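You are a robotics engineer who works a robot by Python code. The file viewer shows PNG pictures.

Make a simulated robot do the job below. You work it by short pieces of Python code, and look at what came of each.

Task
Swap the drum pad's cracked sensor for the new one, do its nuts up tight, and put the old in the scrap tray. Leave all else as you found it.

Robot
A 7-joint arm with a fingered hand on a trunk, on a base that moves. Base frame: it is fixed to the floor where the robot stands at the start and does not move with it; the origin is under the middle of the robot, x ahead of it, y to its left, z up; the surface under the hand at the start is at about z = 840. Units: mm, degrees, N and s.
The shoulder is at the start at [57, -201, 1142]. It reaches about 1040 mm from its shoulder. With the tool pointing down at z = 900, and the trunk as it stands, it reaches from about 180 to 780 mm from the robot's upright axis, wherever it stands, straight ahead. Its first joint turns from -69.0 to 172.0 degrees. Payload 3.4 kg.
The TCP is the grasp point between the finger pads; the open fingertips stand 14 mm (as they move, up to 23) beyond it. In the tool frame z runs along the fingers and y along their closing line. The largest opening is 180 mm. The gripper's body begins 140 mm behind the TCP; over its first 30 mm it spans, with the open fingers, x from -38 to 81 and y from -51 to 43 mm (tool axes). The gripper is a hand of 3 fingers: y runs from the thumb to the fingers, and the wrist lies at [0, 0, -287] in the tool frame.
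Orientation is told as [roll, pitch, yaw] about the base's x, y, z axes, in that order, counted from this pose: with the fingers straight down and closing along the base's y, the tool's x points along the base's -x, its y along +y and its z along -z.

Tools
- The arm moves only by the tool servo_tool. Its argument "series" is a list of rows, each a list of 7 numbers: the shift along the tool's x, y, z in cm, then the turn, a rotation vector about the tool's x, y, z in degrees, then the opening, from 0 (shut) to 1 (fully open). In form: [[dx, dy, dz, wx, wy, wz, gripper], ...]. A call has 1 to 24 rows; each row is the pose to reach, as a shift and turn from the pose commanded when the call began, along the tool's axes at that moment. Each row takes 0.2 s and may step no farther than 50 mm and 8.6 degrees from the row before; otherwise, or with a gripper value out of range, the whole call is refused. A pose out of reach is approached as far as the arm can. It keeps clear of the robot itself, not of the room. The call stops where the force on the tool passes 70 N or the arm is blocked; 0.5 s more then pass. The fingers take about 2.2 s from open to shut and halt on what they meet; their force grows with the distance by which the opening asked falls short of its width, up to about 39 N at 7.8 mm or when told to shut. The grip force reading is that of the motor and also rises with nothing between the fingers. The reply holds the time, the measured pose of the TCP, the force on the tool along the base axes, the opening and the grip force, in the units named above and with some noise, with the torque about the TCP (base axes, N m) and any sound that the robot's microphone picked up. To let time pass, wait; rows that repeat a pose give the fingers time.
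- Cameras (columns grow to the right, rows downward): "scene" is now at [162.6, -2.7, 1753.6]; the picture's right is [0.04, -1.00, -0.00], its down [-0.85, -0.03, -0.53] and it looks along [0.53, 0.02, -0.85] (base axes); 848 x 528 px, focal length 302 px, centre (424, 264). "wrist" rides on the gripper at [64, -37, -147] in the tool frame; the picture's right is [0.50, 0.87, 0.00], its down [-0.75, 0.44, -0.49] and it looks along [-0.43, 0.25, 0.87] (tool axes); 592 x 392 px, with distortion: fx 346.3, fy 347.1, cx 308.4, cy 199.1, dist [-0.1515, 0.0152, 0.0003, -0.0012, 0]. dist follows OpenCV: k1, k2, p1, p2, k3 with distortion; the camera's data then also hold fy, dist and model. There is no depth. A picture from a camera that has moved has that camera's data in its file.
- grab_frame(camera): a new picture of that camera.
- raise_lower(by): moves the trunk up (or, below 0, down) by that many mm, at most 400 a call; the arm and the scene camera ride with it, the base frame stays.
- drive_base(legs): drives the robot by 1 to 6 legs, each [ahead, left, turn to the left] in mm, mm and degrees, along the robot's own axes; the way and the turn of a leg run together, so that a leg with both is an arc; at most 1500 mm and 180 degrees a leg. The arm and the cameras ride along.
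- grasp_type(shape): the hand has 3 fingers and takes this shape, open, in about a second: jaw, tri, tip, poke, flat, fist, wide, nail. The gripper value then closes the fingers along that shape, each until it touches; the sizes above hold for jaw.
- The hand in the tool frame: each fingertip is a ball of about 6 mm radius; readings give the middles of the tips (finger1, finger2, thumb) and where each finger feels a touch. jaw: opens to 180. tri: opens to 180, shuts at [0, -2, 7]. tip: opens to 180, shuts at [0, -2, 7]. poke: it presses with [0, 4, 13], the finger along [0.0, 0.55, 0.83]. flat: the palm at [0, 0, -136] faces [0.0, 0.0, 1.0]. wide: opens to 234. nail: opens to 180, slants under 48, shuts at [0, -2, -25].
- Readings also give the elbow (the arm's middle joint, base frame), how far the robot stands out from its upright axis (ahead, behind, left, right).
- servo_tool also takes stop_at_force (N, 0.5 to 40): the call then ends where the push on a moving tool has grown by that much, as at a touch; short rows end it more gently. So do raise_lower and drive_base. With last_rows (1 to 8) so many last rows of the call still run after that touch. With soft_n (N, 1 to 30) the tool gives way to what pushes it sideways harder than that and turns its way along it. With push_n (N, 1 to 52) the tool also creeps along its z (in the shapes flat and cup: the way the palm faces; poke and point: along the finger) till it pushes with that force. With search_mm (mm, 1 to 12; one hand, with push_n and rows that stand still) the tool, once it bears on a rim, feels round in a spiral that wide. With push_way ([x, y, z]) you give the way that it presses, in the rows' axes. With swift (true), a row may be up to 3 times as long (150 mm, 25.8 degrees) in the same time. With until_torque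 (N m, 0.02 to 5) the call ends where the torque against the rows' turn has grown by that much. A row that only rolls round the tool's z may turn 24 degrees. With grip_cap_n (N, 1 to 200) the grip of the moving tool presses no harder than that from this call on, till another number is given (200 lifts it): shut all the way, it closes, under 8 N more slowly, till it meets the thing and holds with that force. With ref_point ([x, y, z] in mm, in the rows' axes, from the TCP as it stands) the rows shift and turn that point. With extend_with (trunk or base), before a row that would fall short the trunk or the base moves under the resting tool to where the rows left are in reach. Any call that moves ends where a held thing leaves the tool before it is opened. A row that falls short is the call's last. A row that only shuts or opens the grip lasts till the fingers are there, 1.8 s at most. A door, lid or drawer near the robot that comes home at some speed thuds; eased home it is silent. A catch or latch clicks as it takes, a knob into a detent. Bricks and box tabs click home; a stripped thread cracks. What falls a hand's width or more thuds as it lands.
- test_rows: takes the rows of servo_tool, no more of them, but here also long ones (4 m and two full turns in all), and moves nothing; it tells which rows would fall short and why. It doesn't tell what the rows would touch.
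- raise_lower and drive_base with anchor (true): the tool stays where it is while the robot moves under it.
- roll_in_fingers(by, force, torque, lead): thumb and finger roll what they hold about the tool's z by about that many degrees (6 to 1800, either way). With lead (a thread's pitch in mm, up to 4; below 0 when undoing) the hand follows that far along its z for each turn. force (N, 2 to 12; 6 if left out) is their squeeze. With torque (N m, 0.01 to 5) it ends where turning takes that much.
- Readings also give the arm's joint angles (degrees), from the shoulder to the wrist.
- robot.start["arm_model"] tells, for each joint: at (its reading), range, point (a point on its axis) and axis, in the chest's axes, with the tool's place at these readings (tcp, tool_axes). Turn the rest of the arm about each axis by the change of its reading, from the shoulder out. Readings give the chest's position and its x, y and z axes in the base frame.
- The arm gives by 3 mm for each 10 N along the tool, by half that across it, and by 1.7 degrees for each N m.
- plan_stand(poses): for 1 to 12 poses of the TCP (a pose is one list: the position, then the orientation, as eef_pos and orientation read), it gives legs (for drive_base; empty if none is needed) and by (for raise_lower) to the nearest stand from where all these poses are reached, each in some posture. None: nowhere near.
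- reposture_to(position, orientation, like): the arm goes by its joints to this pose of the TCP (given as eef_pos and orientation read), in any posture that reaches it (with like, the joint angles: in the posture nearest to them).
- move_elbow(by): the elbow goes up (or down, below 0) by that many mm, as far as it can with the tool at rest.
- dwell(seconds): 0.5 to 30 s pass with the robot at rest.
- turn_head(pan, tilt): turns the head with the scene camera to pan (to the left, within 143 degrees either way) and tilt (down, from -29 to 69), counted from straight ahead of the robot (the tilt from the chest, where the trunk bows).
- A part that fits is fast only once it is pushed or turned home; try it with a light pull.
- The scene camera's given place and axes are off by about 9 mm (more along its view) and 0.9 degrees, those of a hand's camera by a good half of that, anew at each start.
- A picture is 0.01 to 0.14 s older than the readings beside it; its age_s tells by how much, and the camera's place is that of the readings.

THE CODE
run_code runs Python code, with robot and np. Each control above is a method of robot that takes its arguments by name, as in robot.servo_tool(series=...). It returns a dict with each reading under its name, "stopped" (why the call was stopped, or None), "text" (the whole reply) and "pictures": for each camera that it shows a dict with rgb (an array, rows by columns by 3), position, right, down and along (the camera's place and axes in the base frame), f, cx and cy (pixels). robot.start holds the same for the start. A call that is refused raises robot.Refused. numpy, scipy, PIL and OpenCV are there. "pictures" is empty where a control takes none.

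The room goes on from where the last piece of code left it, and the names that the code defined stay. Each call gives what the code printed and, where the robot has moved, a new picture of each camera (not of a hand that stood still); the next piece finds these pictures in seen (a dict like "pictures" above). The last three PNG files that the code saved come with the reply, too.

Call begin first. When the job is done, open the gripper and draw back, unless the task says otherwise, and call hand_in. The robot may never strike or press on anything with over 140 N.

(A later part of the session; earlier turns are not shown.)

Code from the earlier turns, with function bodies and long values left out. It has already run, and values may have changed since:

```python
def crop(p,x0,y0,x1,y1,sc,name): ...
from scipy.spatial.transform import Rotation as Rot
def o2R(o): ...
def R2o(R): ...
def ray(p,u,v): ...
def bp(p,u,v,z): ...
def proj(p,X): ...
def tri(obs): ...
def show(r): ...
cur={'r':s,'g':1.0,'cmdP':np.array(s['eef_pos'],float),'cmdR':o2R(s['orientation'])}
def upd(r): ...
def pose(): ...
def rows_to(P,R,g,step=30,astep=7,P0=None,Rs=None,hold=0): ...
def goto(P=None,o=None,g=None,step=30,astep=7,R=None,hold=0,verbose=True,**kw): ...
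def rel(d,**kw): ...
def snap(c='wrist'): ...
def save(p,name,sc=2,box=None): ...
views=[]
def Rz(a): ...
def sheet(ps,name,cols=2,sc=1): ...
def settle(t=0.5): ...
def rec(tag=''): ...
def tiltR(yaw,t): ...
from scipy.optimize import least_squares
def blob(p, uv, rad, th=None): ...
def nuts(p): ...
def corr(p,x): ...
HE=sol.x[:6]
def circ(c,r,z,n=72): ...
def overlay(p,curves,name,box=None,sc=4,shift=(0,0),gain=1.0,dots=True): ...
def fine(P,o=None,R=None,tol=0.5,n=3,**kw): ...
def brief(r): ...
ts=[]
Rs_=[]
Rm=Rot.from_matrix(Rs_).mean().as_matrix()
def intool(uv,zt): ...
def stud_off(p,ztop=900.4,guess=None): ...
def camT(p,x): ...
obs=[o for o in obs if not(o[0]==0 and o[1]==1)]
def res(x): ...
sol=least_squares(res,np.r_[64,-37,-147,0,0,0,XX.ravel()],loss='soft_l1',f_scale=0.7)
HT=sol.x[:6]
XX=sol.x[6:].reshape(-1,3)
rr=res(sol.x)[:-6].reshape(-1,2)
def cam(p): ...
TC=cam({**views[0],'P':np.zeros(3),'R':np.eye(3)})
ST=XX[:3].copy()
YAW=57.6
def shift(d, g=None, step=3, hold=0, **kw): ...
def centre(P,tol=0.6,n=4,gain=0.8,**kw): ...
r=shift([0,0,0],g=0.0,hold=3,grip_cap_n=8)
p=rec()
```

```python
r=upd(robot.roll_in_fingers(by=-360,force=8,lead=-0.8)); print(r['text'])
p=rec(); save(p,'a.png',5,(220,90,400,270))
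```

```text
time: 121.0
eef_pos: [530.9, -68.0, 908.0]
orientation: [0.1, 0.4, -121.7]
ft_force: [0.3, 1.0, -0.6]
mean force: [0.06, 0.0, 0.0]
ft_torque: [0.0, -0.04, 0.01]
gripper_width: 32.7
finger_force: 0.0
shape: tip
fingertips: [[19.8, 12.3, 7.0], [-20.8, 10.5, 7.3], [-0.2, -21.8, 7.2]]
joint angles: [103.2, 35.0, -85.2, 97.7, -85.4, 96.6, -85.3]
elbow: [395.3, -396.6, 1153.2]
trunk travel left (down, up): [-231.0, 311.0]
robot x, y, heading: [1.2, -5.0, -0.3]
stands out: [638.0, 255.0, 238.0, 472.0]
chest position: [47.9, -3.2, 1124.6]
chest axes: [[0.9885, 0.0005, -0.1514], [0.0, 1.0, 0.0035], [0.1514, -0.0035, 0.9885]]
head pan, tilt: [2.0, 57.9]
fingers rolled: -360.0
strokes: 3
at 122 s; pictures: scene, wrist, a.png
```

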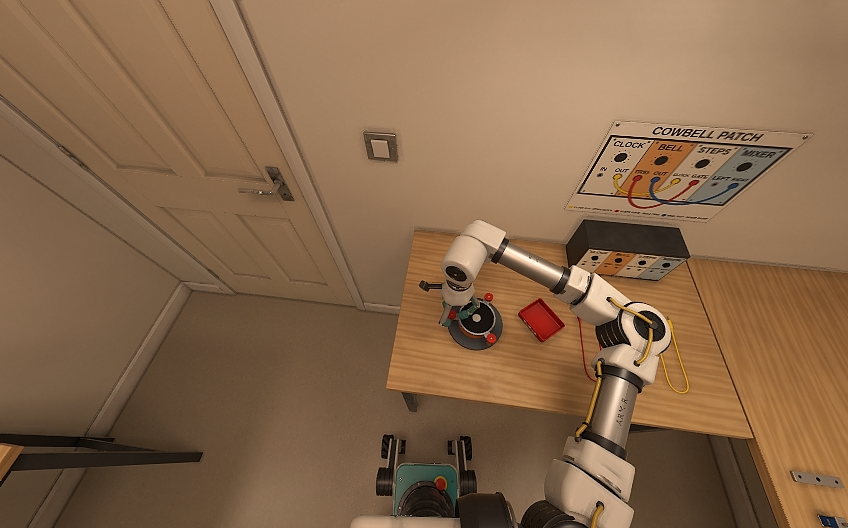

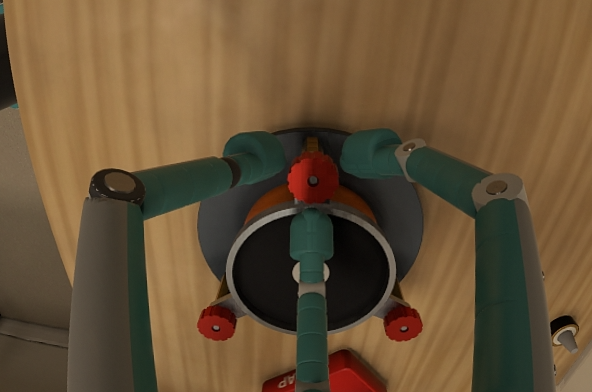

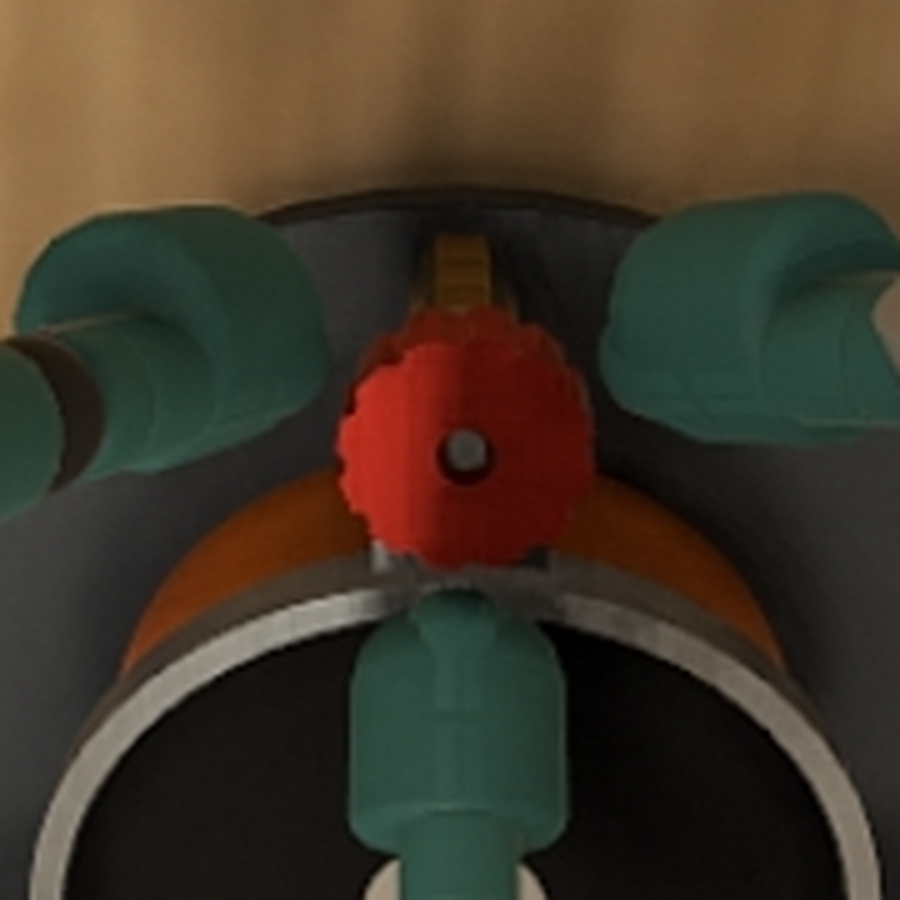

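```python
def studs_in(p):
    q=cam(p); out=[]
    for j in range(3):
        uv=proj(q,ST[j])
        if 10<uv[0]<580 and 10<uv[1]<380:
            try: out.append((j,bp(q,*blob(p,uv,6),901).round(1)))
            except Exception as e: pass
    return out
print(studs_in(p))
print(centre([531.4,-66.6,907.2]))
r=upd(robot.roll_in_fingers(by=-720,force=6,lead=-0.8)); print(r['text'])
p=rec(); save(p,'a.png',5,(220,90,400,270)); print(studs_in(p))
```

```text
[(0, array([531., -68., 901.])), (1, array([ 461. , -177.3,  901. ])), (2, array([ 591.6, -184.5,  901. ]))]
[532.4 -66.8 907.5]
time: 184.1
eef_pos: [530.4, -66.7, 909.1]
orientation: [-0.5, 0.9, -122.2]
ft_force: [0.4, 0.2, -0.6]
mean force: [-0.13, 0.18, -0.26]
ft_torque: [-0.02, 0.0, -0.02]
gripper_width: 32.5
finger_force: 0.0
shape: tip
fingertips: [[19.4, 12.1, 7.2], [-19.1, 10.5, 7.0], [-0.1, -21.9, 6.7]]
joint angles: [96.5, 34.2, -76.4, 97.4, -89.7, 102.0, -84.5]
elbow: [397.9, -392.3, 1120.8]
trunk travel left (down, up): [-232.0, 310.0]
robot x, y, heading: [1.2, -5.0, -0.3]
stands out: [641.0, 255.0, 238.0, 473.0]
chest position: [48.6, -3.5, 1125.8]
chest axes: [[0.9888, 0.0005, -0.1495], [0.0, 1.0, 0.0035], [0.1495, -0.0035, 0.9888]]
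head pan, tilt: [2.0, 57.9]
fingers rolled: -720.0
strokes: 5
[(0, array([529.6, -66.3, 901. ])), (1, array([ 461.2, -177.2,  901. ])), (2, array([ 591.5, -183.7,  901. ]))]
at 185 s; pictures: scene, wrist, a.png
```

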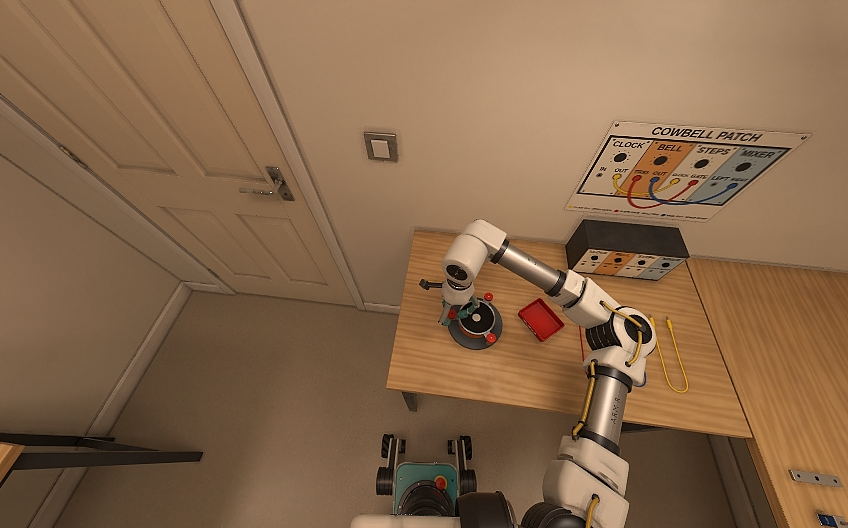

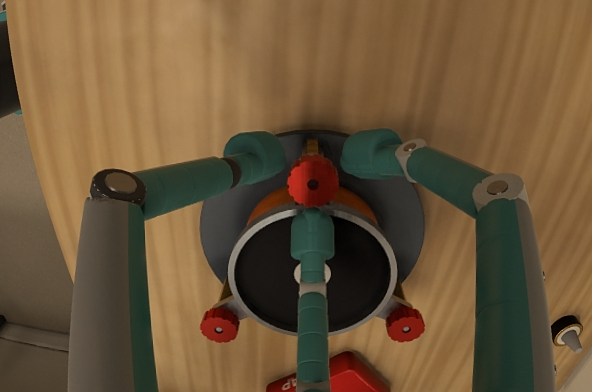

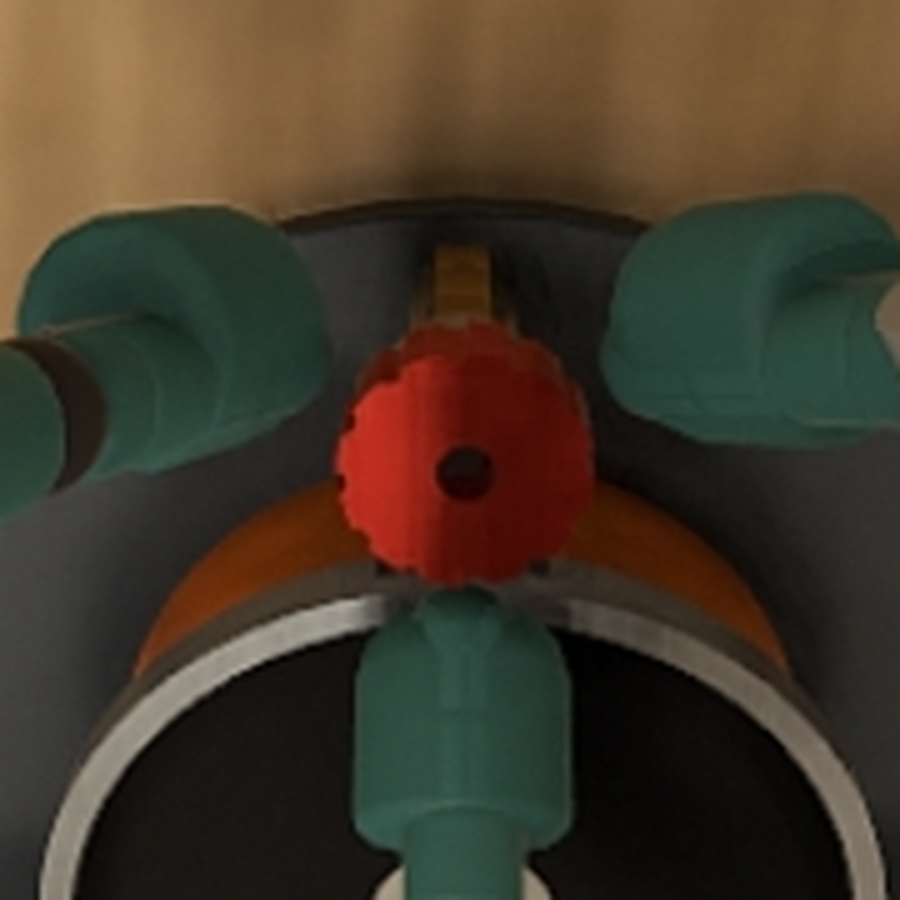

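```python
def on_axis(p,uv,xy):
    q=cam(p); f=lambda z: proj(q,[xy[0],xy[1],z[0]])-np.array(uv)
    s_=least_squares(f,[900.]); return s_.x[0],s_.fun
def uvc(x,y,box=(220,90),sc=5): return np.array([box[0]+(x+.5)/sc-.5,box[1]+(y+.5)/sc-.5])
for p,xy in zip(views[-3:],[(470,461),(466,458),(465,473)]):
    print(on_axis(p,uvc(*xy),(531.2,-67.3)))
print(bp(cam(views[-2]),*uvc(464,451),901))
```

```text
(np.float64(903.844179061321), array([ 0.36, -0.02]))
(np.float64(904.6320853611135), array([ 0.47, -0.03]))
(np.float64(906.42963454717), array([ 1.79, -0.09]))
[530.81 -68.23 901.  ]
at 185 s; pictures: none, as the robot has not moved
```

```python
r=upd(robot.roll_in_fingers(by=-1800,force=6,lead=-0.9)); print(r['text'])
p=rec(); save(p,'a.png',5,(220,90,400,270)); print(studs_in(p))
```

```text
time: 202.8
eef_pos: [532.1, -68.4, 912.6]
orientation: [0.6, 0.8, -62.8]
ft_force: [0.0, 0.6, 0.1]
ft_torque: [0.04, -0.01, -0.03]
gripper_width: 24.2
finger_force: 6.2
shape: tip
fingertips: [[14.5, 7.4, 7.2], [-14.6, 8.4, 6.6], [0.0, -16.8, 6.7]]
touch: [[12.2, 5.6, 7.3], [-9.1, 6.3, 7.5], [1.1, -13.0, 6.0]]
joint angles: [97.9, 34.5, -77.4, 97.3, -88.8, 101.4, -144.5]
elbow: [401.1, -392.9, 1126.0]
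trunk travel left (down, up): [-233.0, 310.0]
robot x, y, heading: [1.2, -5.0, -0.3]
stands out: [641.0, 255.0, 238.0, 474.0]
chest position: [48.1, -3.2, 1126.1]
chest axes: [[0.9886, 0.0005, -0.1505], [0.0, 1.0, 0.0034], [0.1505, -0.0034, 0.9886]]
head pan, tilt: [2.0, 57.9]
fingers rolled: -240.0
strokes: 2
stopped: it has come off its thread and is still held
[(0, array([532.4, -68.5, 901. ])), (1, array([ 461.1, -177.2,  901. ])), (2, array([ 590.6, -183. ,  901. ]))]
at 203 s; pictures: scene, wrist, a.png
```

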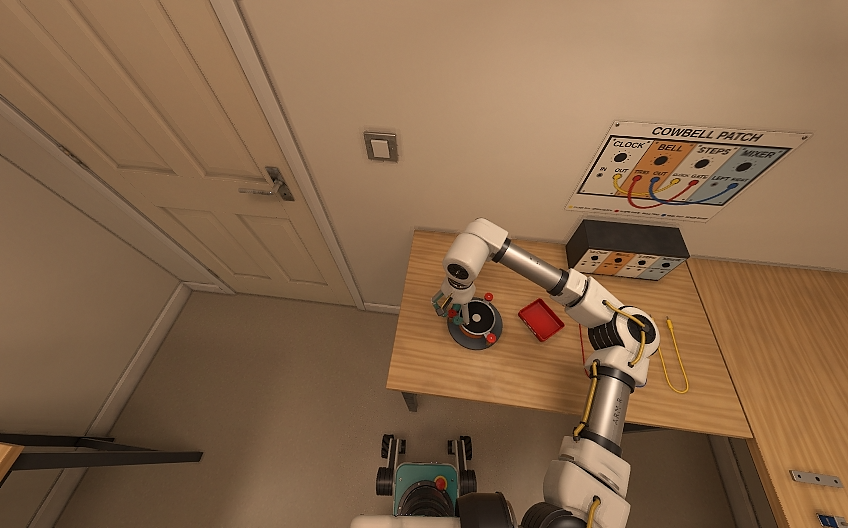

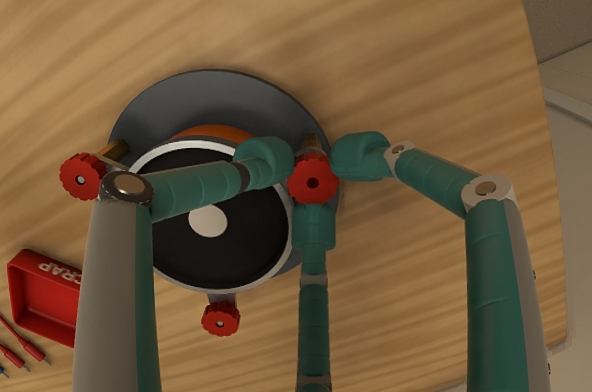

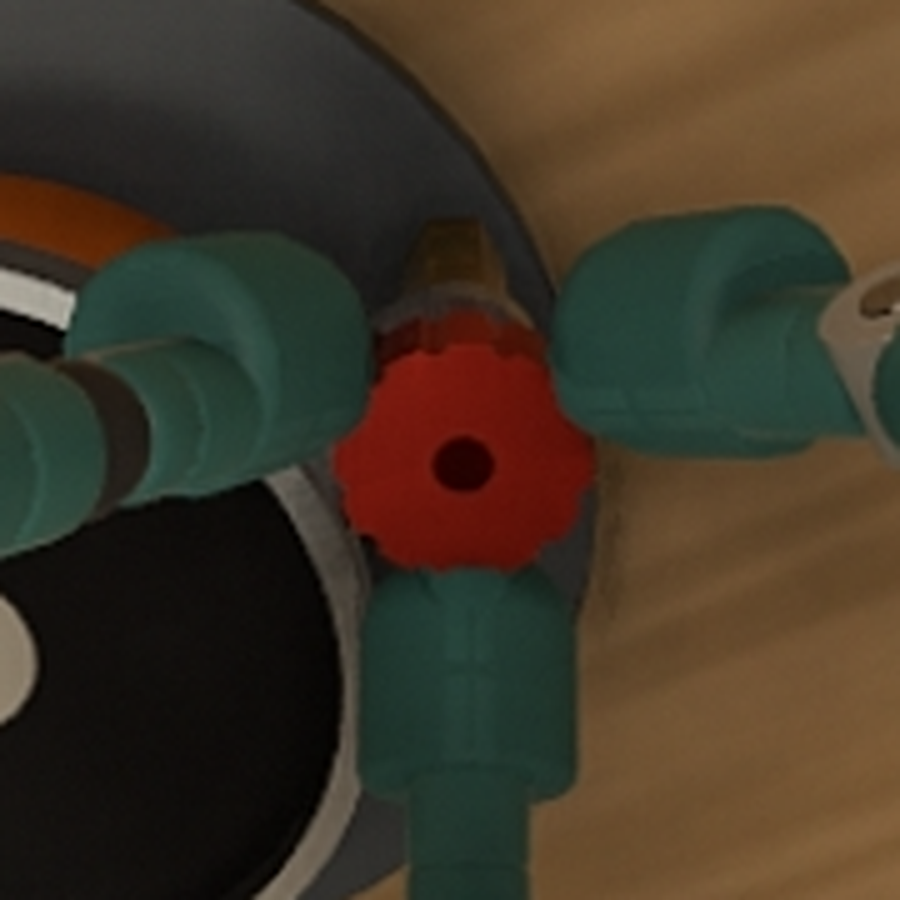

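```python
cur['g']=0.0
r=shift([0,0,12],step=2,stop_at_force=4,grip_cap_n=6); brief(r)
r=shift([0,0,25],step=8); brief(r); settle()
p=rec('studA'); save(p,'a.png',5,(220,90,400,270))
```

```text
time 205.0; eef_pos [530.8, -67.0, 925.8]; orientation [0.6, 0.8, -62.8]; ft_force [0.1, 0.4, -0.5]; ft_torque [0.01, -0.04, 0.02]; gripper_width 24.2; finger_force 6.2; fingertips [[14.5, 7.4, 7.2], [-14.2, 7.6, 7.0], [0.0, -16.8, 6.7]]; touch [[12.5, 5.6, 7.4], [-9.7, 6.8, 6.6], [-0.2, -12.5, 6.4]]; 
time 206.4; eef_pos [530.6, -69.1, 950.0]; orientation [0.6, 0.8, -62.8]; ft_force [-0.3, 0.4, -0.7]; ft_torque [-0.01, 0.0, 0.02]; gripper_width 24.2; finger_force 6.1; fingertips [[14.5, 7.4, 7.2], [-14.2, 7.6, 7.0], [0.0, -16.8, 6.7]]; touch [[12.3, 6.1, 7.0], [-10.4, 6.5, 6.9], [-0.9, -12.4, 6.0]];
at 207 s; pictures: scene, wrist, a.png
```

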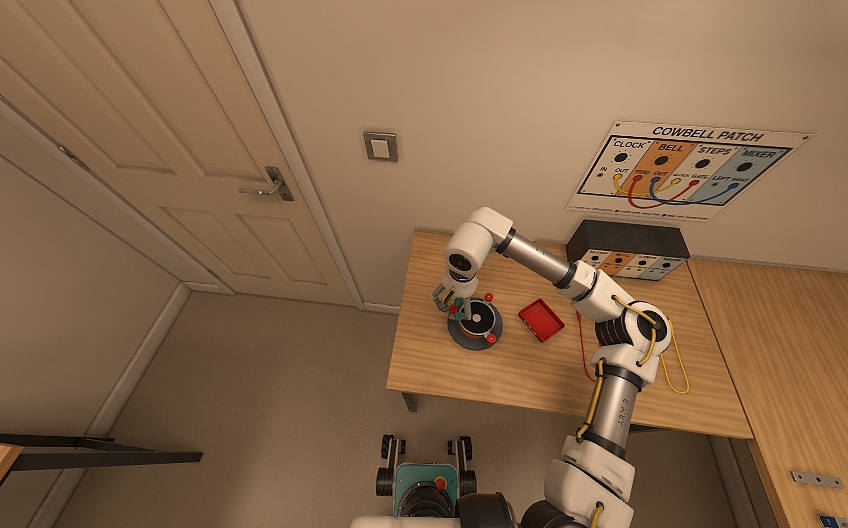

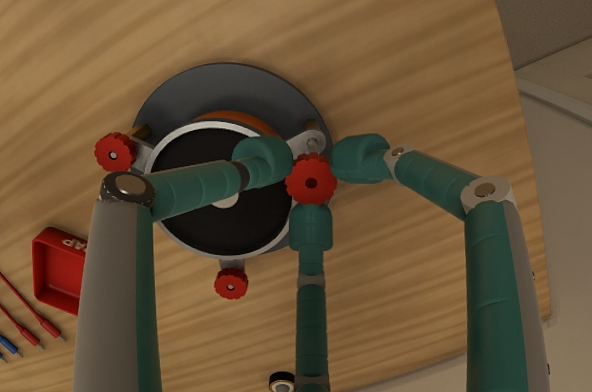

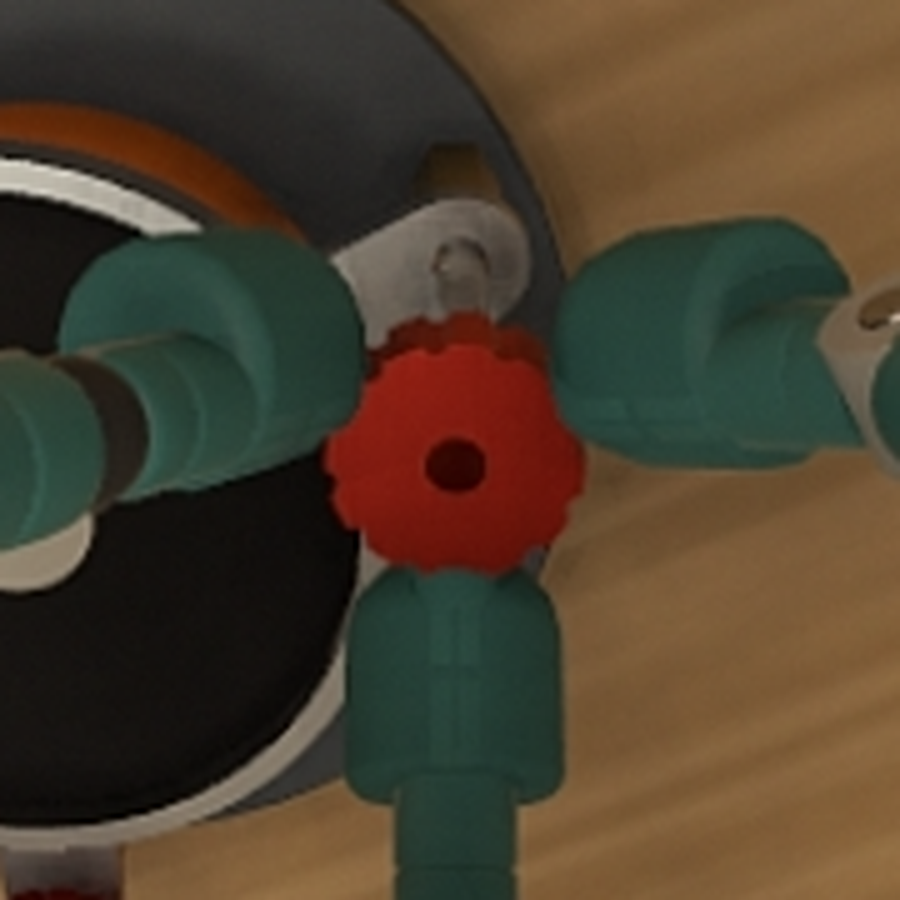

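```python
def cyaw():
    y=R2o(pose()[1])[2]; j7=cur['r']['joint angles'][6]
    return y+360*round((150-j7-y)/360)
def gy(P,yaw,**kw):
    y0=cyaw(); P0=pose()[0]; P=np.array(P,float)
    n=int(max(1,np.ceil(abs(yaw-y0)/150)))
    for i in range(1,n+1):
        r=goto(P0+(P-P0)*i/n,[0,0,y0+(yaw-y0)*i/n],verbose=False,**kw)
        if r['stopped']: print('STOP',r['stopped']); return r
    return settle()
def setdown(xy,yaw,zt=854.5,gopen=0.22):
    gy([xy[0],xy[1],pose()[0][2]],yaw)
    gy([xy[0],xy[1],zt+12],yaw,step=20)
    r=shift([0,0,-18],step=1.5,stop_at_force=1.5); brief(r)
    P=pose()[0]
    r=shift([0,0,0.5],g=gopen,hold=3); settle()
    p=rec('set')
    r=shift([0,0,40],step=10); settle()
    return P,p
NP={}
NP[0],p=setdown((470,10),177.6)
p2=rec(); sheet([p,p2],'a.png')
```

```text
STOP stopped in row 10: the force on the tool changed by as much as was asked; the commanded pose now lies on the row's line, as far along as the tool got
stopped stopped in row 10: the force on the tool changed by as much as was asked; the commanded pose now lies on the row's line, as far along as the tool got; time 216.7; eef_pos [469.0, 10.8, 856.5]; orientation [-0.3, -0.4, 177.8]; ft_force [0.5, -0.1, 1.4]; ft_torque [0.03, 0.0, -0.01]; gripper_width 22.3; finger_force 5.8; fingertips [[15.0, 7.4, 6.1], [-13.2, 7.3, 7.2], [0.4, -16.7, 7.3]]; touch [[10.4, 6.6, 6.8], [-9.9, 5.6, 7.4], [-0.2, -12.6, 7.0]];
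at 222 s; pictures: scene, wrist, a.png
```

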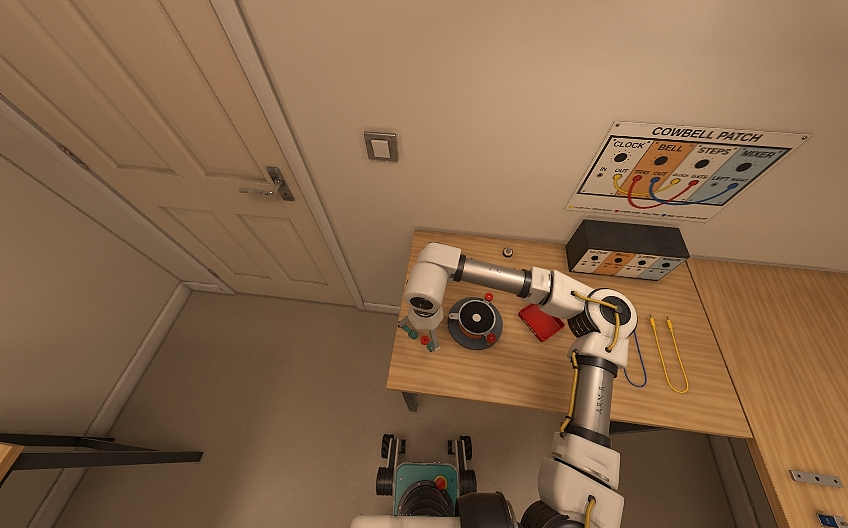

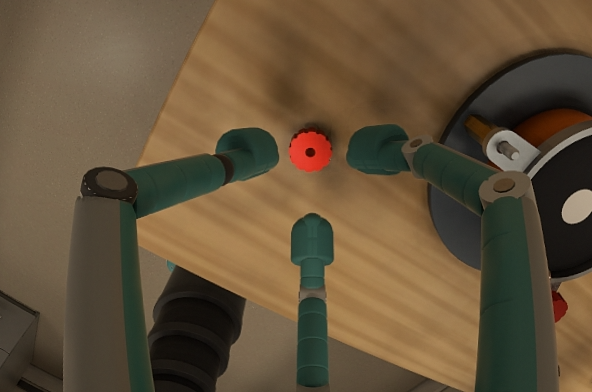

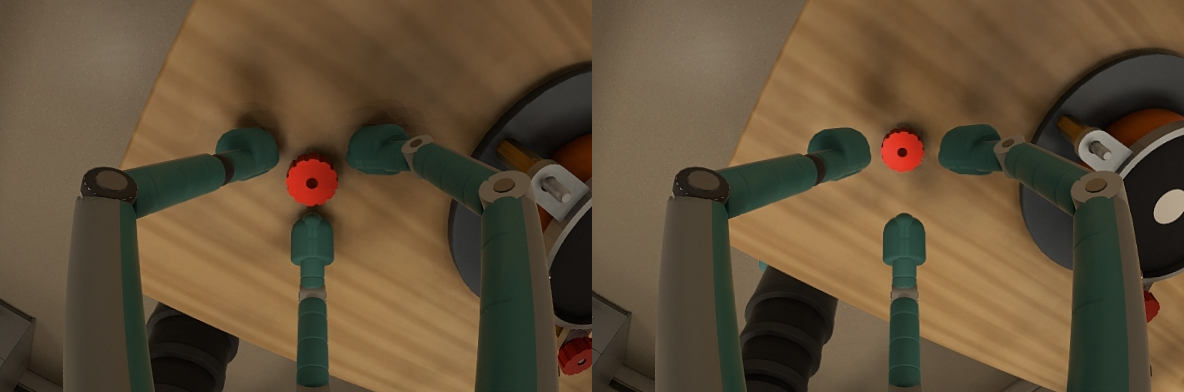

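```python
save(views[-2],'a.png',8,(480,110,592,250)); save(views[-1],'b.png',8,(455,95,567,205))
gy([469,10,945],177.6)
gy([ST[1,0],ST[1,1],945],177.6,g=0.2)
gy([ST[1,0],ST[1,1],925],177.6)
p=rec(); print(stud_off(p,901),studs_in(p))
```

```text
(array([ 463.19, -176.04,  901.  ]), array([-0.26, -1.15, 25.1 ]), array([310.06, 164.92])) [(1, array([ 463.2, -176. ,  901. ]))]
at 228 s; pictures: scene, wrist, a.png, b.png
```

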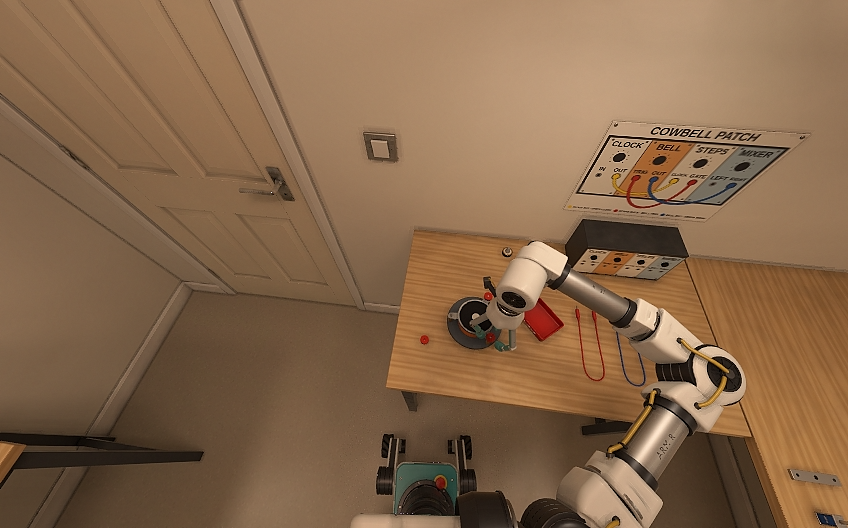

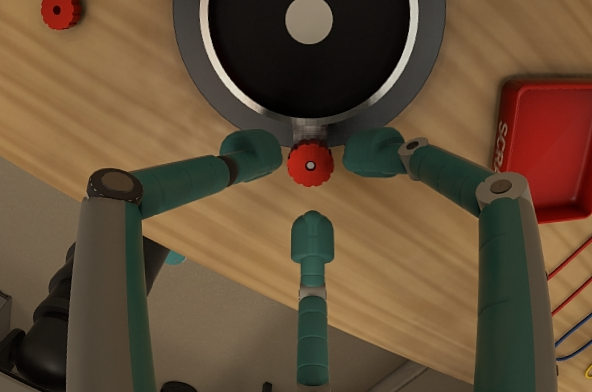

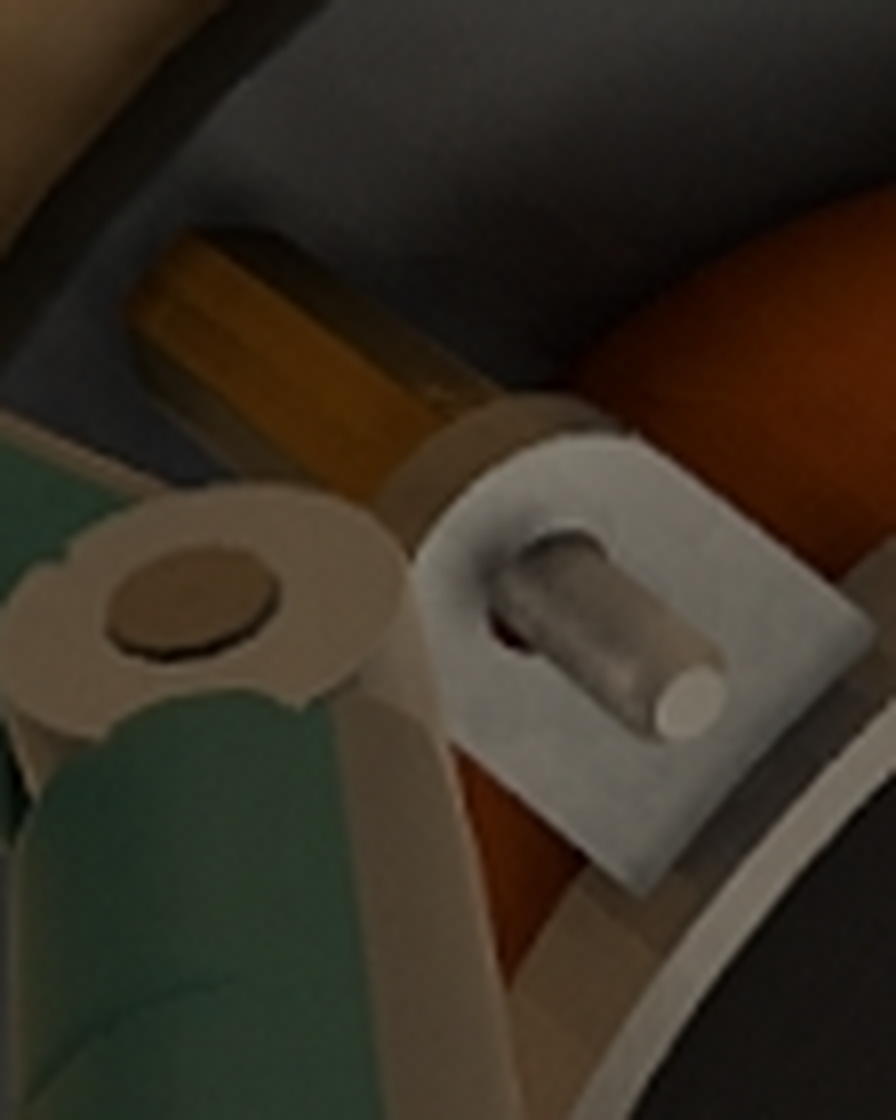

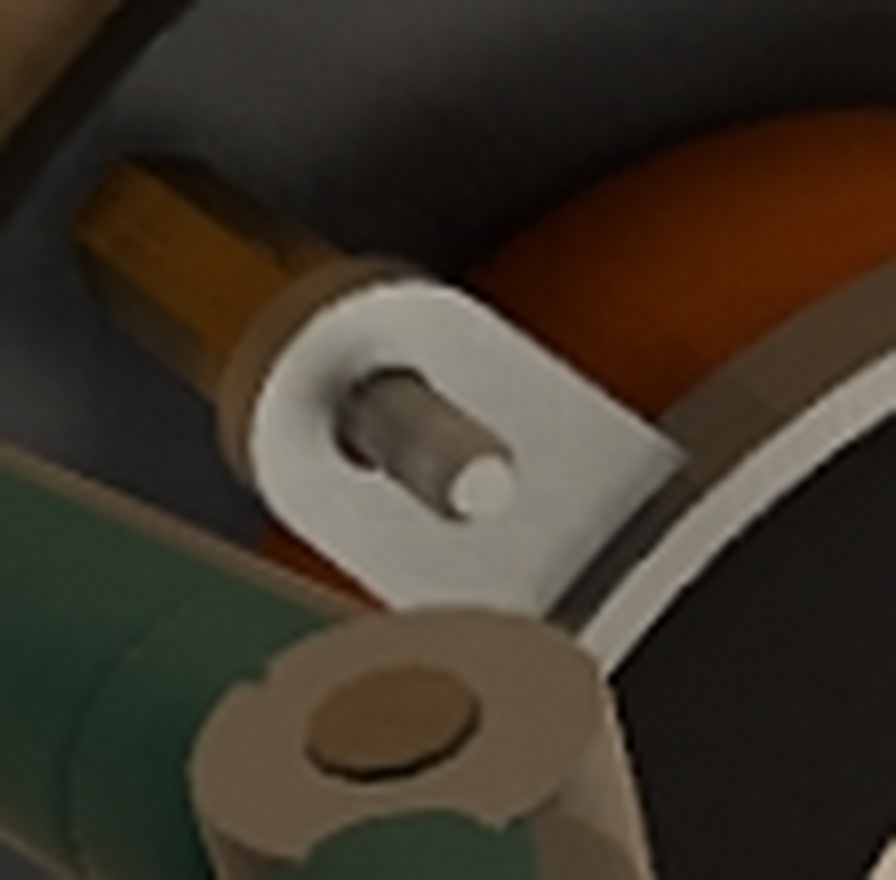

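```python
r=shift(np.array([462.5,-176.1,907.0])-pose()[0],step=3,stop_at_force=3); settle()
print(centre([462.5,-176.1,906.6],tol=0.8,stop_at_force=3))
p=rec(); print(stud_off(p,901))
r=shift([0,0,0],g=0.0,hold=3,grip_cap_n=8); brief(settle())
r=upd(robot.roll_in_fingers(by=-360,force=8,lead=-1.0)); brief(r); print(r['text'][-90:])
p=rec(); save(p,'a.png',5,(220,90,400,270))
```

```text
[ 462.2 -175.9  906.3]
(array([ 461.67, -175.74,  901.  ]), array([-0.54, -0.14,  5.2 ]), array([311.92, 181.54]))
time 237.1; eef_pos [462.4, -175.6, 906.1]; orientation [0.0, 0.0, 177.4]; ft_force [0.7, 1.7, 0.9]; mean force [0.21, 1.18, -0.21]; ft_torque [-0.02, 0.0, 0.0]; gripper_width 21.3; finger_force 6.0; fingertips [[15.4, 8.4, 6.7], [-15.0, 8.4, 6.9], [-0.5, -16.8, 7.0]]; touch [[11.6, 6.6, 7.0], [-10.7, 7.3, 6.8], [-1.2, -13.2, 7.6]]; 
time 273.1; eef_pos [463.5, -176.3, 908.1]; orientation [0.1, -0.2, 176.9]; ft_force [-0.2, -0.2, -0.7]; mean force [0.07, 0.23, -0.27]; ft_torque [-0.01, 0.03, -0.02]; gripper_width 29.3; finger_force 0.1; fingertips [[18.8, 10.5, 7.5], [-18.8, 10.6, 7.3], [0.3, -21.3, 6.8]]; 
, [0.1473, -0.0044, 0.9891]]
head pan, tilt: [2.0, 57.9]
fingers rolled: -360.0
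strokes: 4
at 274 s; pictures: scene, wrist, a.png
```

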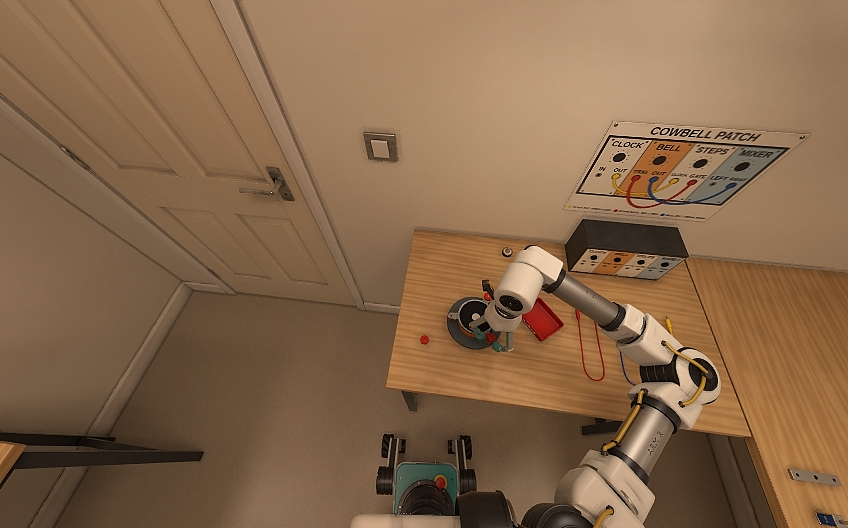

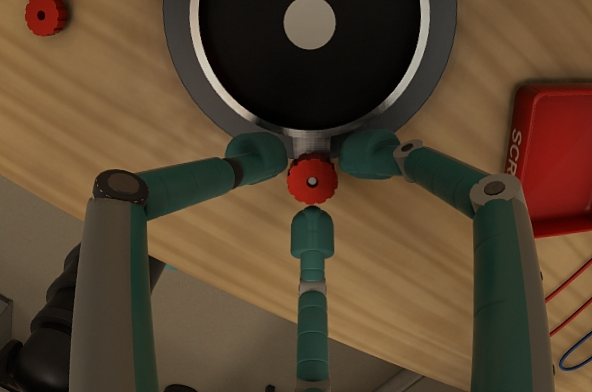

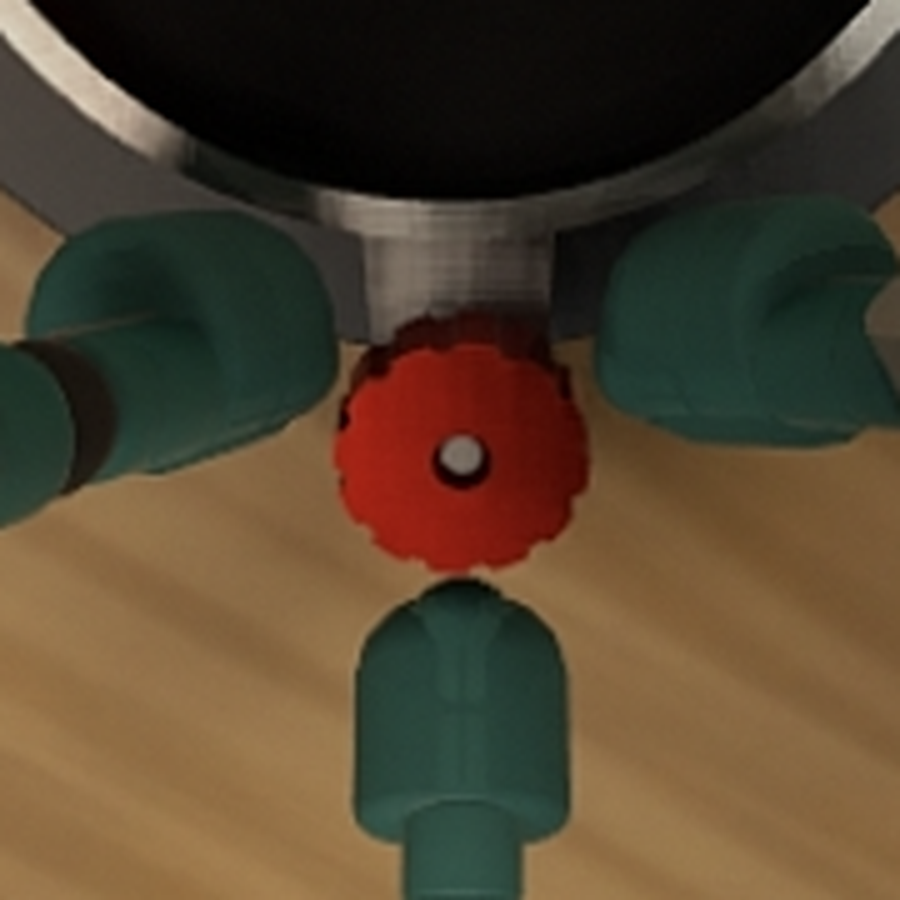

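```python
r=upd(robot.roll_in_fingers(by=-1800,force=6,lead=-1.0)); brief(r); print(r['text'][-120:])
p=rec(); save(p,'a.png',5,(220,90,400,270))
```

```text
stopped it has come off its thread and is still held; time 334.1; eef_pos [461.0, -177.0, 915.3]; orientation [-0.3, 0.7, -63.9]; ft_force [-0.5, 0.6, -0.5]; ft_torque [0.04, 0.0, -0.04]; gripper_width 23.7; finger_force 3.8; fingertips [[14.1, 8.9, 6.8], [-15.3, 8.9, 7.2], [0.1, -16.4, 7.1]]; touch [[10.6, 5.9, 6.4], [-11.2, 6.5, 7.4], [-1.0, -11.5, 7.2]]; 
91]]
head pan, tilt: [2.0, 57.9]
fingers rolled: -840.0
strokes: 6
stopped: it has come off its thread and is still held
at 335 s; pictures: scene, wrist, a.png
```

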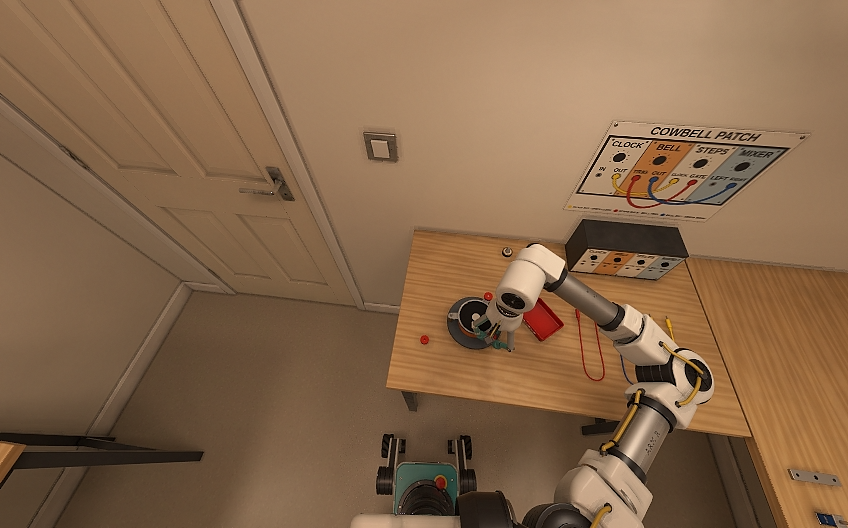

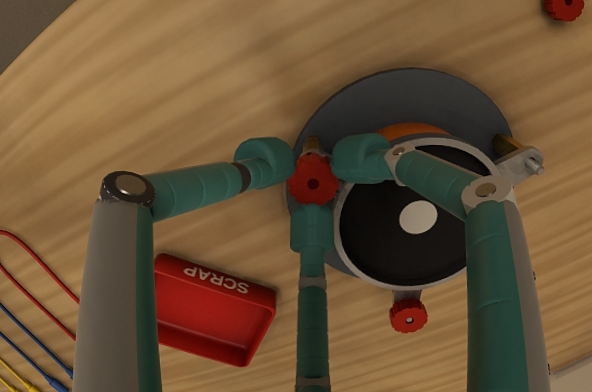

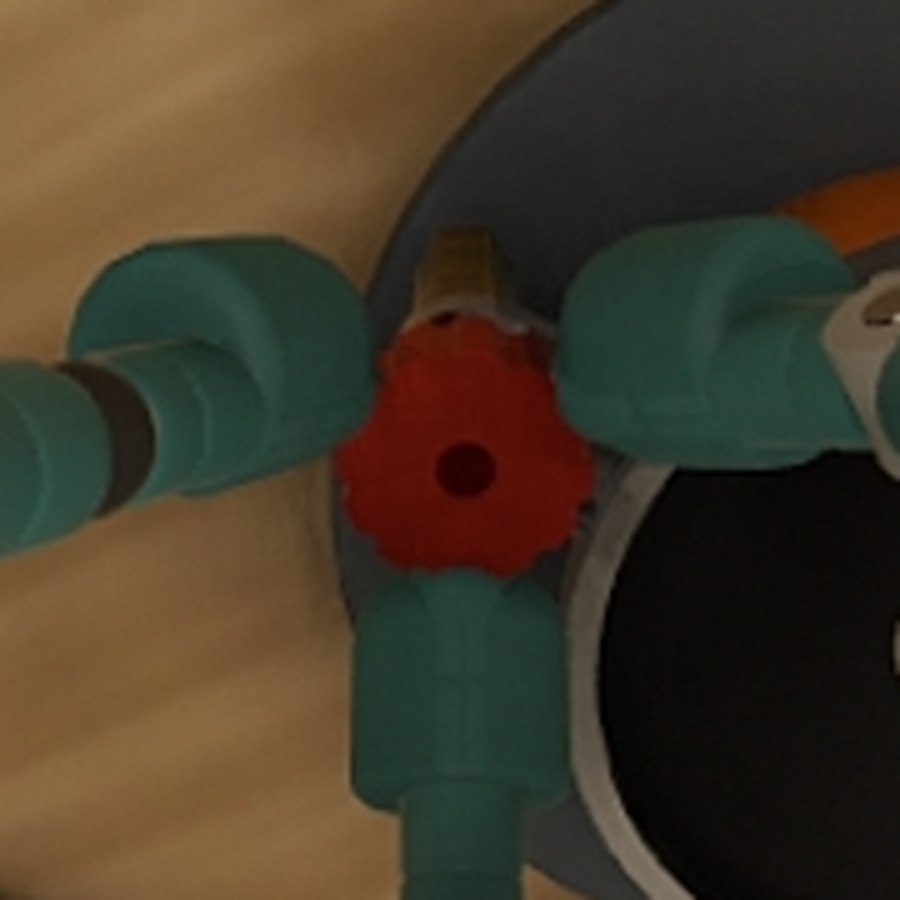

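```python
cur['g']=0.0
r=shift([0,0,12],step=2,stop_at_force=4,grip_cap_n=6); brief(r)
r=shift([0,0,20],step=8); settle()
NP[1],p=setdown((410,-45),177.6,zt=856)
p2=rec()
gy([410,-45,945],177.6)
gy([ST[2,0],ST[2,1],945],177.6,g=0.2)
gy([ST[2,0],ST[2,1],925],177.6)
p3=rec(); print(stud_off(p3,901),studs_in(p3)); sheet([p,p2,p3],'a.png')
```

```text
time 336.4; eef_pos [461.5, -177.7, 926.0]; orientation [-0.3, 0.7, -63.9]; ft_force [0.1, -0.5, -0.9]; ft_torque [0.0, -0.01, 0.03]; gripper_width 23.8; finger_force 4.2; fingertips [[15.2, 8.7, 6.8], [-15.3, 8.0, 7.2], [0.3, -16.6, 6.3]]; touch [[10.6, 6.2, 7.6], [-10.9, 7.4, 7.2], [-1.3, -12.3, 7.3]]; 
STOP stopped in row 11: the force on the tool changed by as much as was asked; the commanded pose now lies on the row's line, as far along as the tool got
stopped stopped in row 11: the force on the tool changed by as much as was asked; the commanded pose now lies on the row's line, as far along as the tool got; time 347.2; eef_pos [409.9, -43.4, 856.2]; orientation [0.0, 0.0, 177.6]; ft_force [-0.5, 0.7, 1.4]; ft_torque [0.03, 0.0, -0.01]; gripper_width 25.3; finger_force 4.5; fingertips [[15.1, 8.4, 6.8], [-14.6, 8.0, 6.4], [1.1, -17.6, 7.0]]; touch [[11.2, 4.6, 7.2], [-11.6, 6.1, 6.0], [0.5, -12.5, 6.9]]; 
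(array([ 589.37, -180.67,  901.  ]), array([-1.82,  0.45, 25.  ]), array([311.13, 168.48])) [(0, array([530. , -64.6, 901. ])), (1, array([ 459.7, -175. ,  901. ])), (2, array([ 589.4, -180.8,  901. ]))]
at 358 s; pictures: scene, wrist, a.png
```

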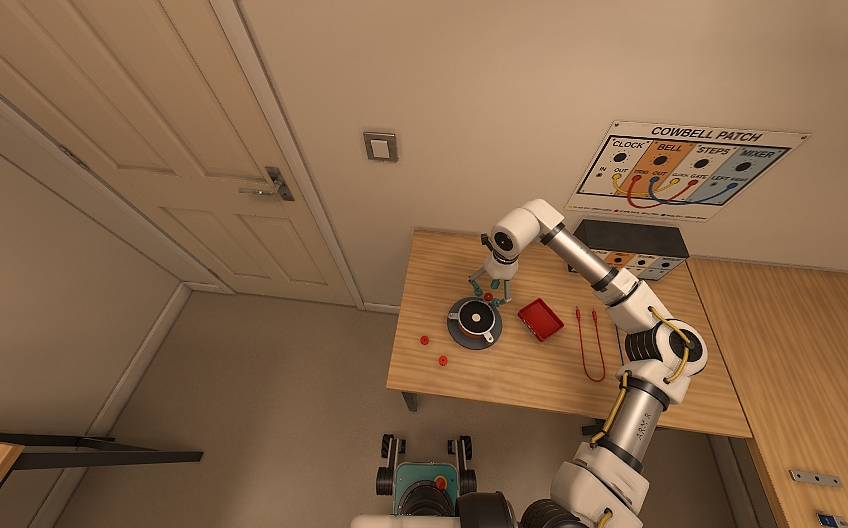

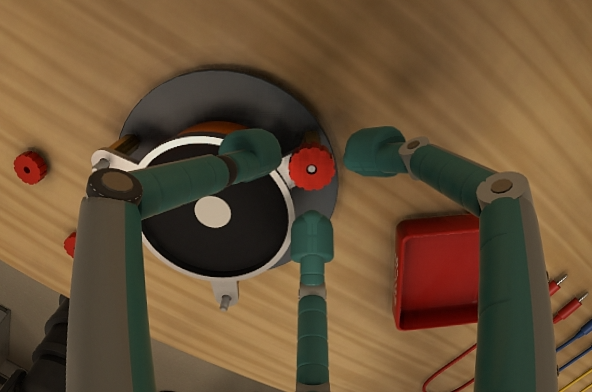

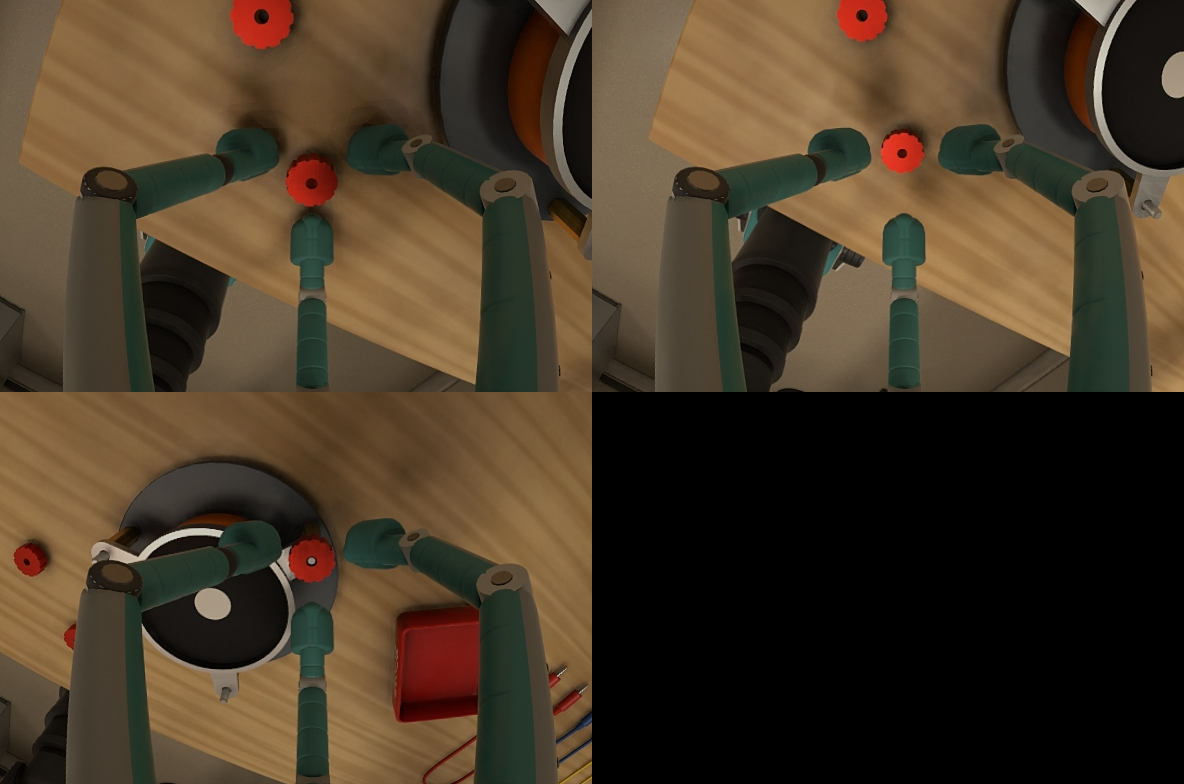

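```python
r=shift(np.array([590,-181,907.0])-pose()[0],step=3,stop_at_force=3); settle()
p=rec(); X=stud_off(p,901); print(p['P'],X)
print(centre([X[0][0],X[0][1],906.6],tol=0.8,stop_at_force=3))
p=rec(); print(stud_off(p,901))
r=shift([0,0,0],g=0.0,hold=3,grip_cap_n=8); brief(settle())
r=upd(robot.roll_in_fingers(by=-360,force=8,lead=-1.2)); brief(r); print(r['text'][-90:])
p=rec(); save(p,'b.png',5,(220,90,400,270))
if not r['stopped']:
    r=upd(robot.roll_in_fingers(by=-1800,force=6,lead=-1.2)); brief(r); print(r['text'][-120:])
p=rec(); save(p,'a.png',5,(220,90,400,270))
```

```text
[ 590.3 -179.3  907.6] (array([ 590.4 , -180.86,  901.  ]), array([0.16, 1.55, 6.6 ]), array([315.39, 180.75]))
[ 589.9 -182.5  906.8]
(array([ 590.99, -180.68,  901.  ]), array([ 1.02, -1.87,  5.8 ]), array([310.51, 177.14]))
time 368.8; eef_pos [589.8, -182.2, 906.6]; orientation [0.0, 0.0, 177.7]; ft_force [-0.5, 0.5, 0.0]; mean force [-0.11, 1.32, -0.24]; ft_torque [0.02, 0.01, -0.04]; gripper_width 23.0; finger_force 5.5; fingertips [[15.2, 8.5, 6.9], [-12.8, 6.5, 7.4], [0.5, -18.3, 6.3]]; touch [[12.5, 5.6, 6.7], [-9.2, 6.5, 6.8], [0.7, -14.8, 6.8]]; 
time 402.2; eef_pos [590.1, -181.1, 907.3]; orientation [-0.1, 0.5, 177.2]; ft_force [0.1, 0.3, -0.1]; mean force [-0.08, 0.22, -0.59]; ft_torque [0.0, 0.02, 0.0]; gripper_width 31.8; finger_force 0.0; fingertips [[20.1, 11.3, 8.2], [-19.6, 11.2, 5.9], [0.2, -22.1, 6.1]]; 
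, [0.1496, -0.0042, 0.9887]]
head pan, tilt: [2.0, 57.9]
fingers rolled: -360.0
strokes: 4
stopped it has come off its thread and is still held; time 461.3; eef_pos [590.7, -180.9, 913.7]; orientation [0.1, 0.0, -83.2]; ft_force [-0.1, -0.6, -0.6]; ft_torque [0.02, 0.02, 0.0]; gripper_width 22.9; finger_force 5.5; fingertips [[13.4, 8.3, 7.8], [-13.6, 8.8, 6.7], [-0.2, -16.7, 6.6]]; touch [[10.4, 5.8, 6.7], [-9.5, 7.2, 6.7], [0.1, -13.2, 6.9]]; 
93]]
head pan, tilt: [2.0, 57.9]
fingers rolled: -820.0
strokes: 6
stopped: it has come off its thread and is still held
at 462 s; pictures: scene, wrist, b.png, a.png
```

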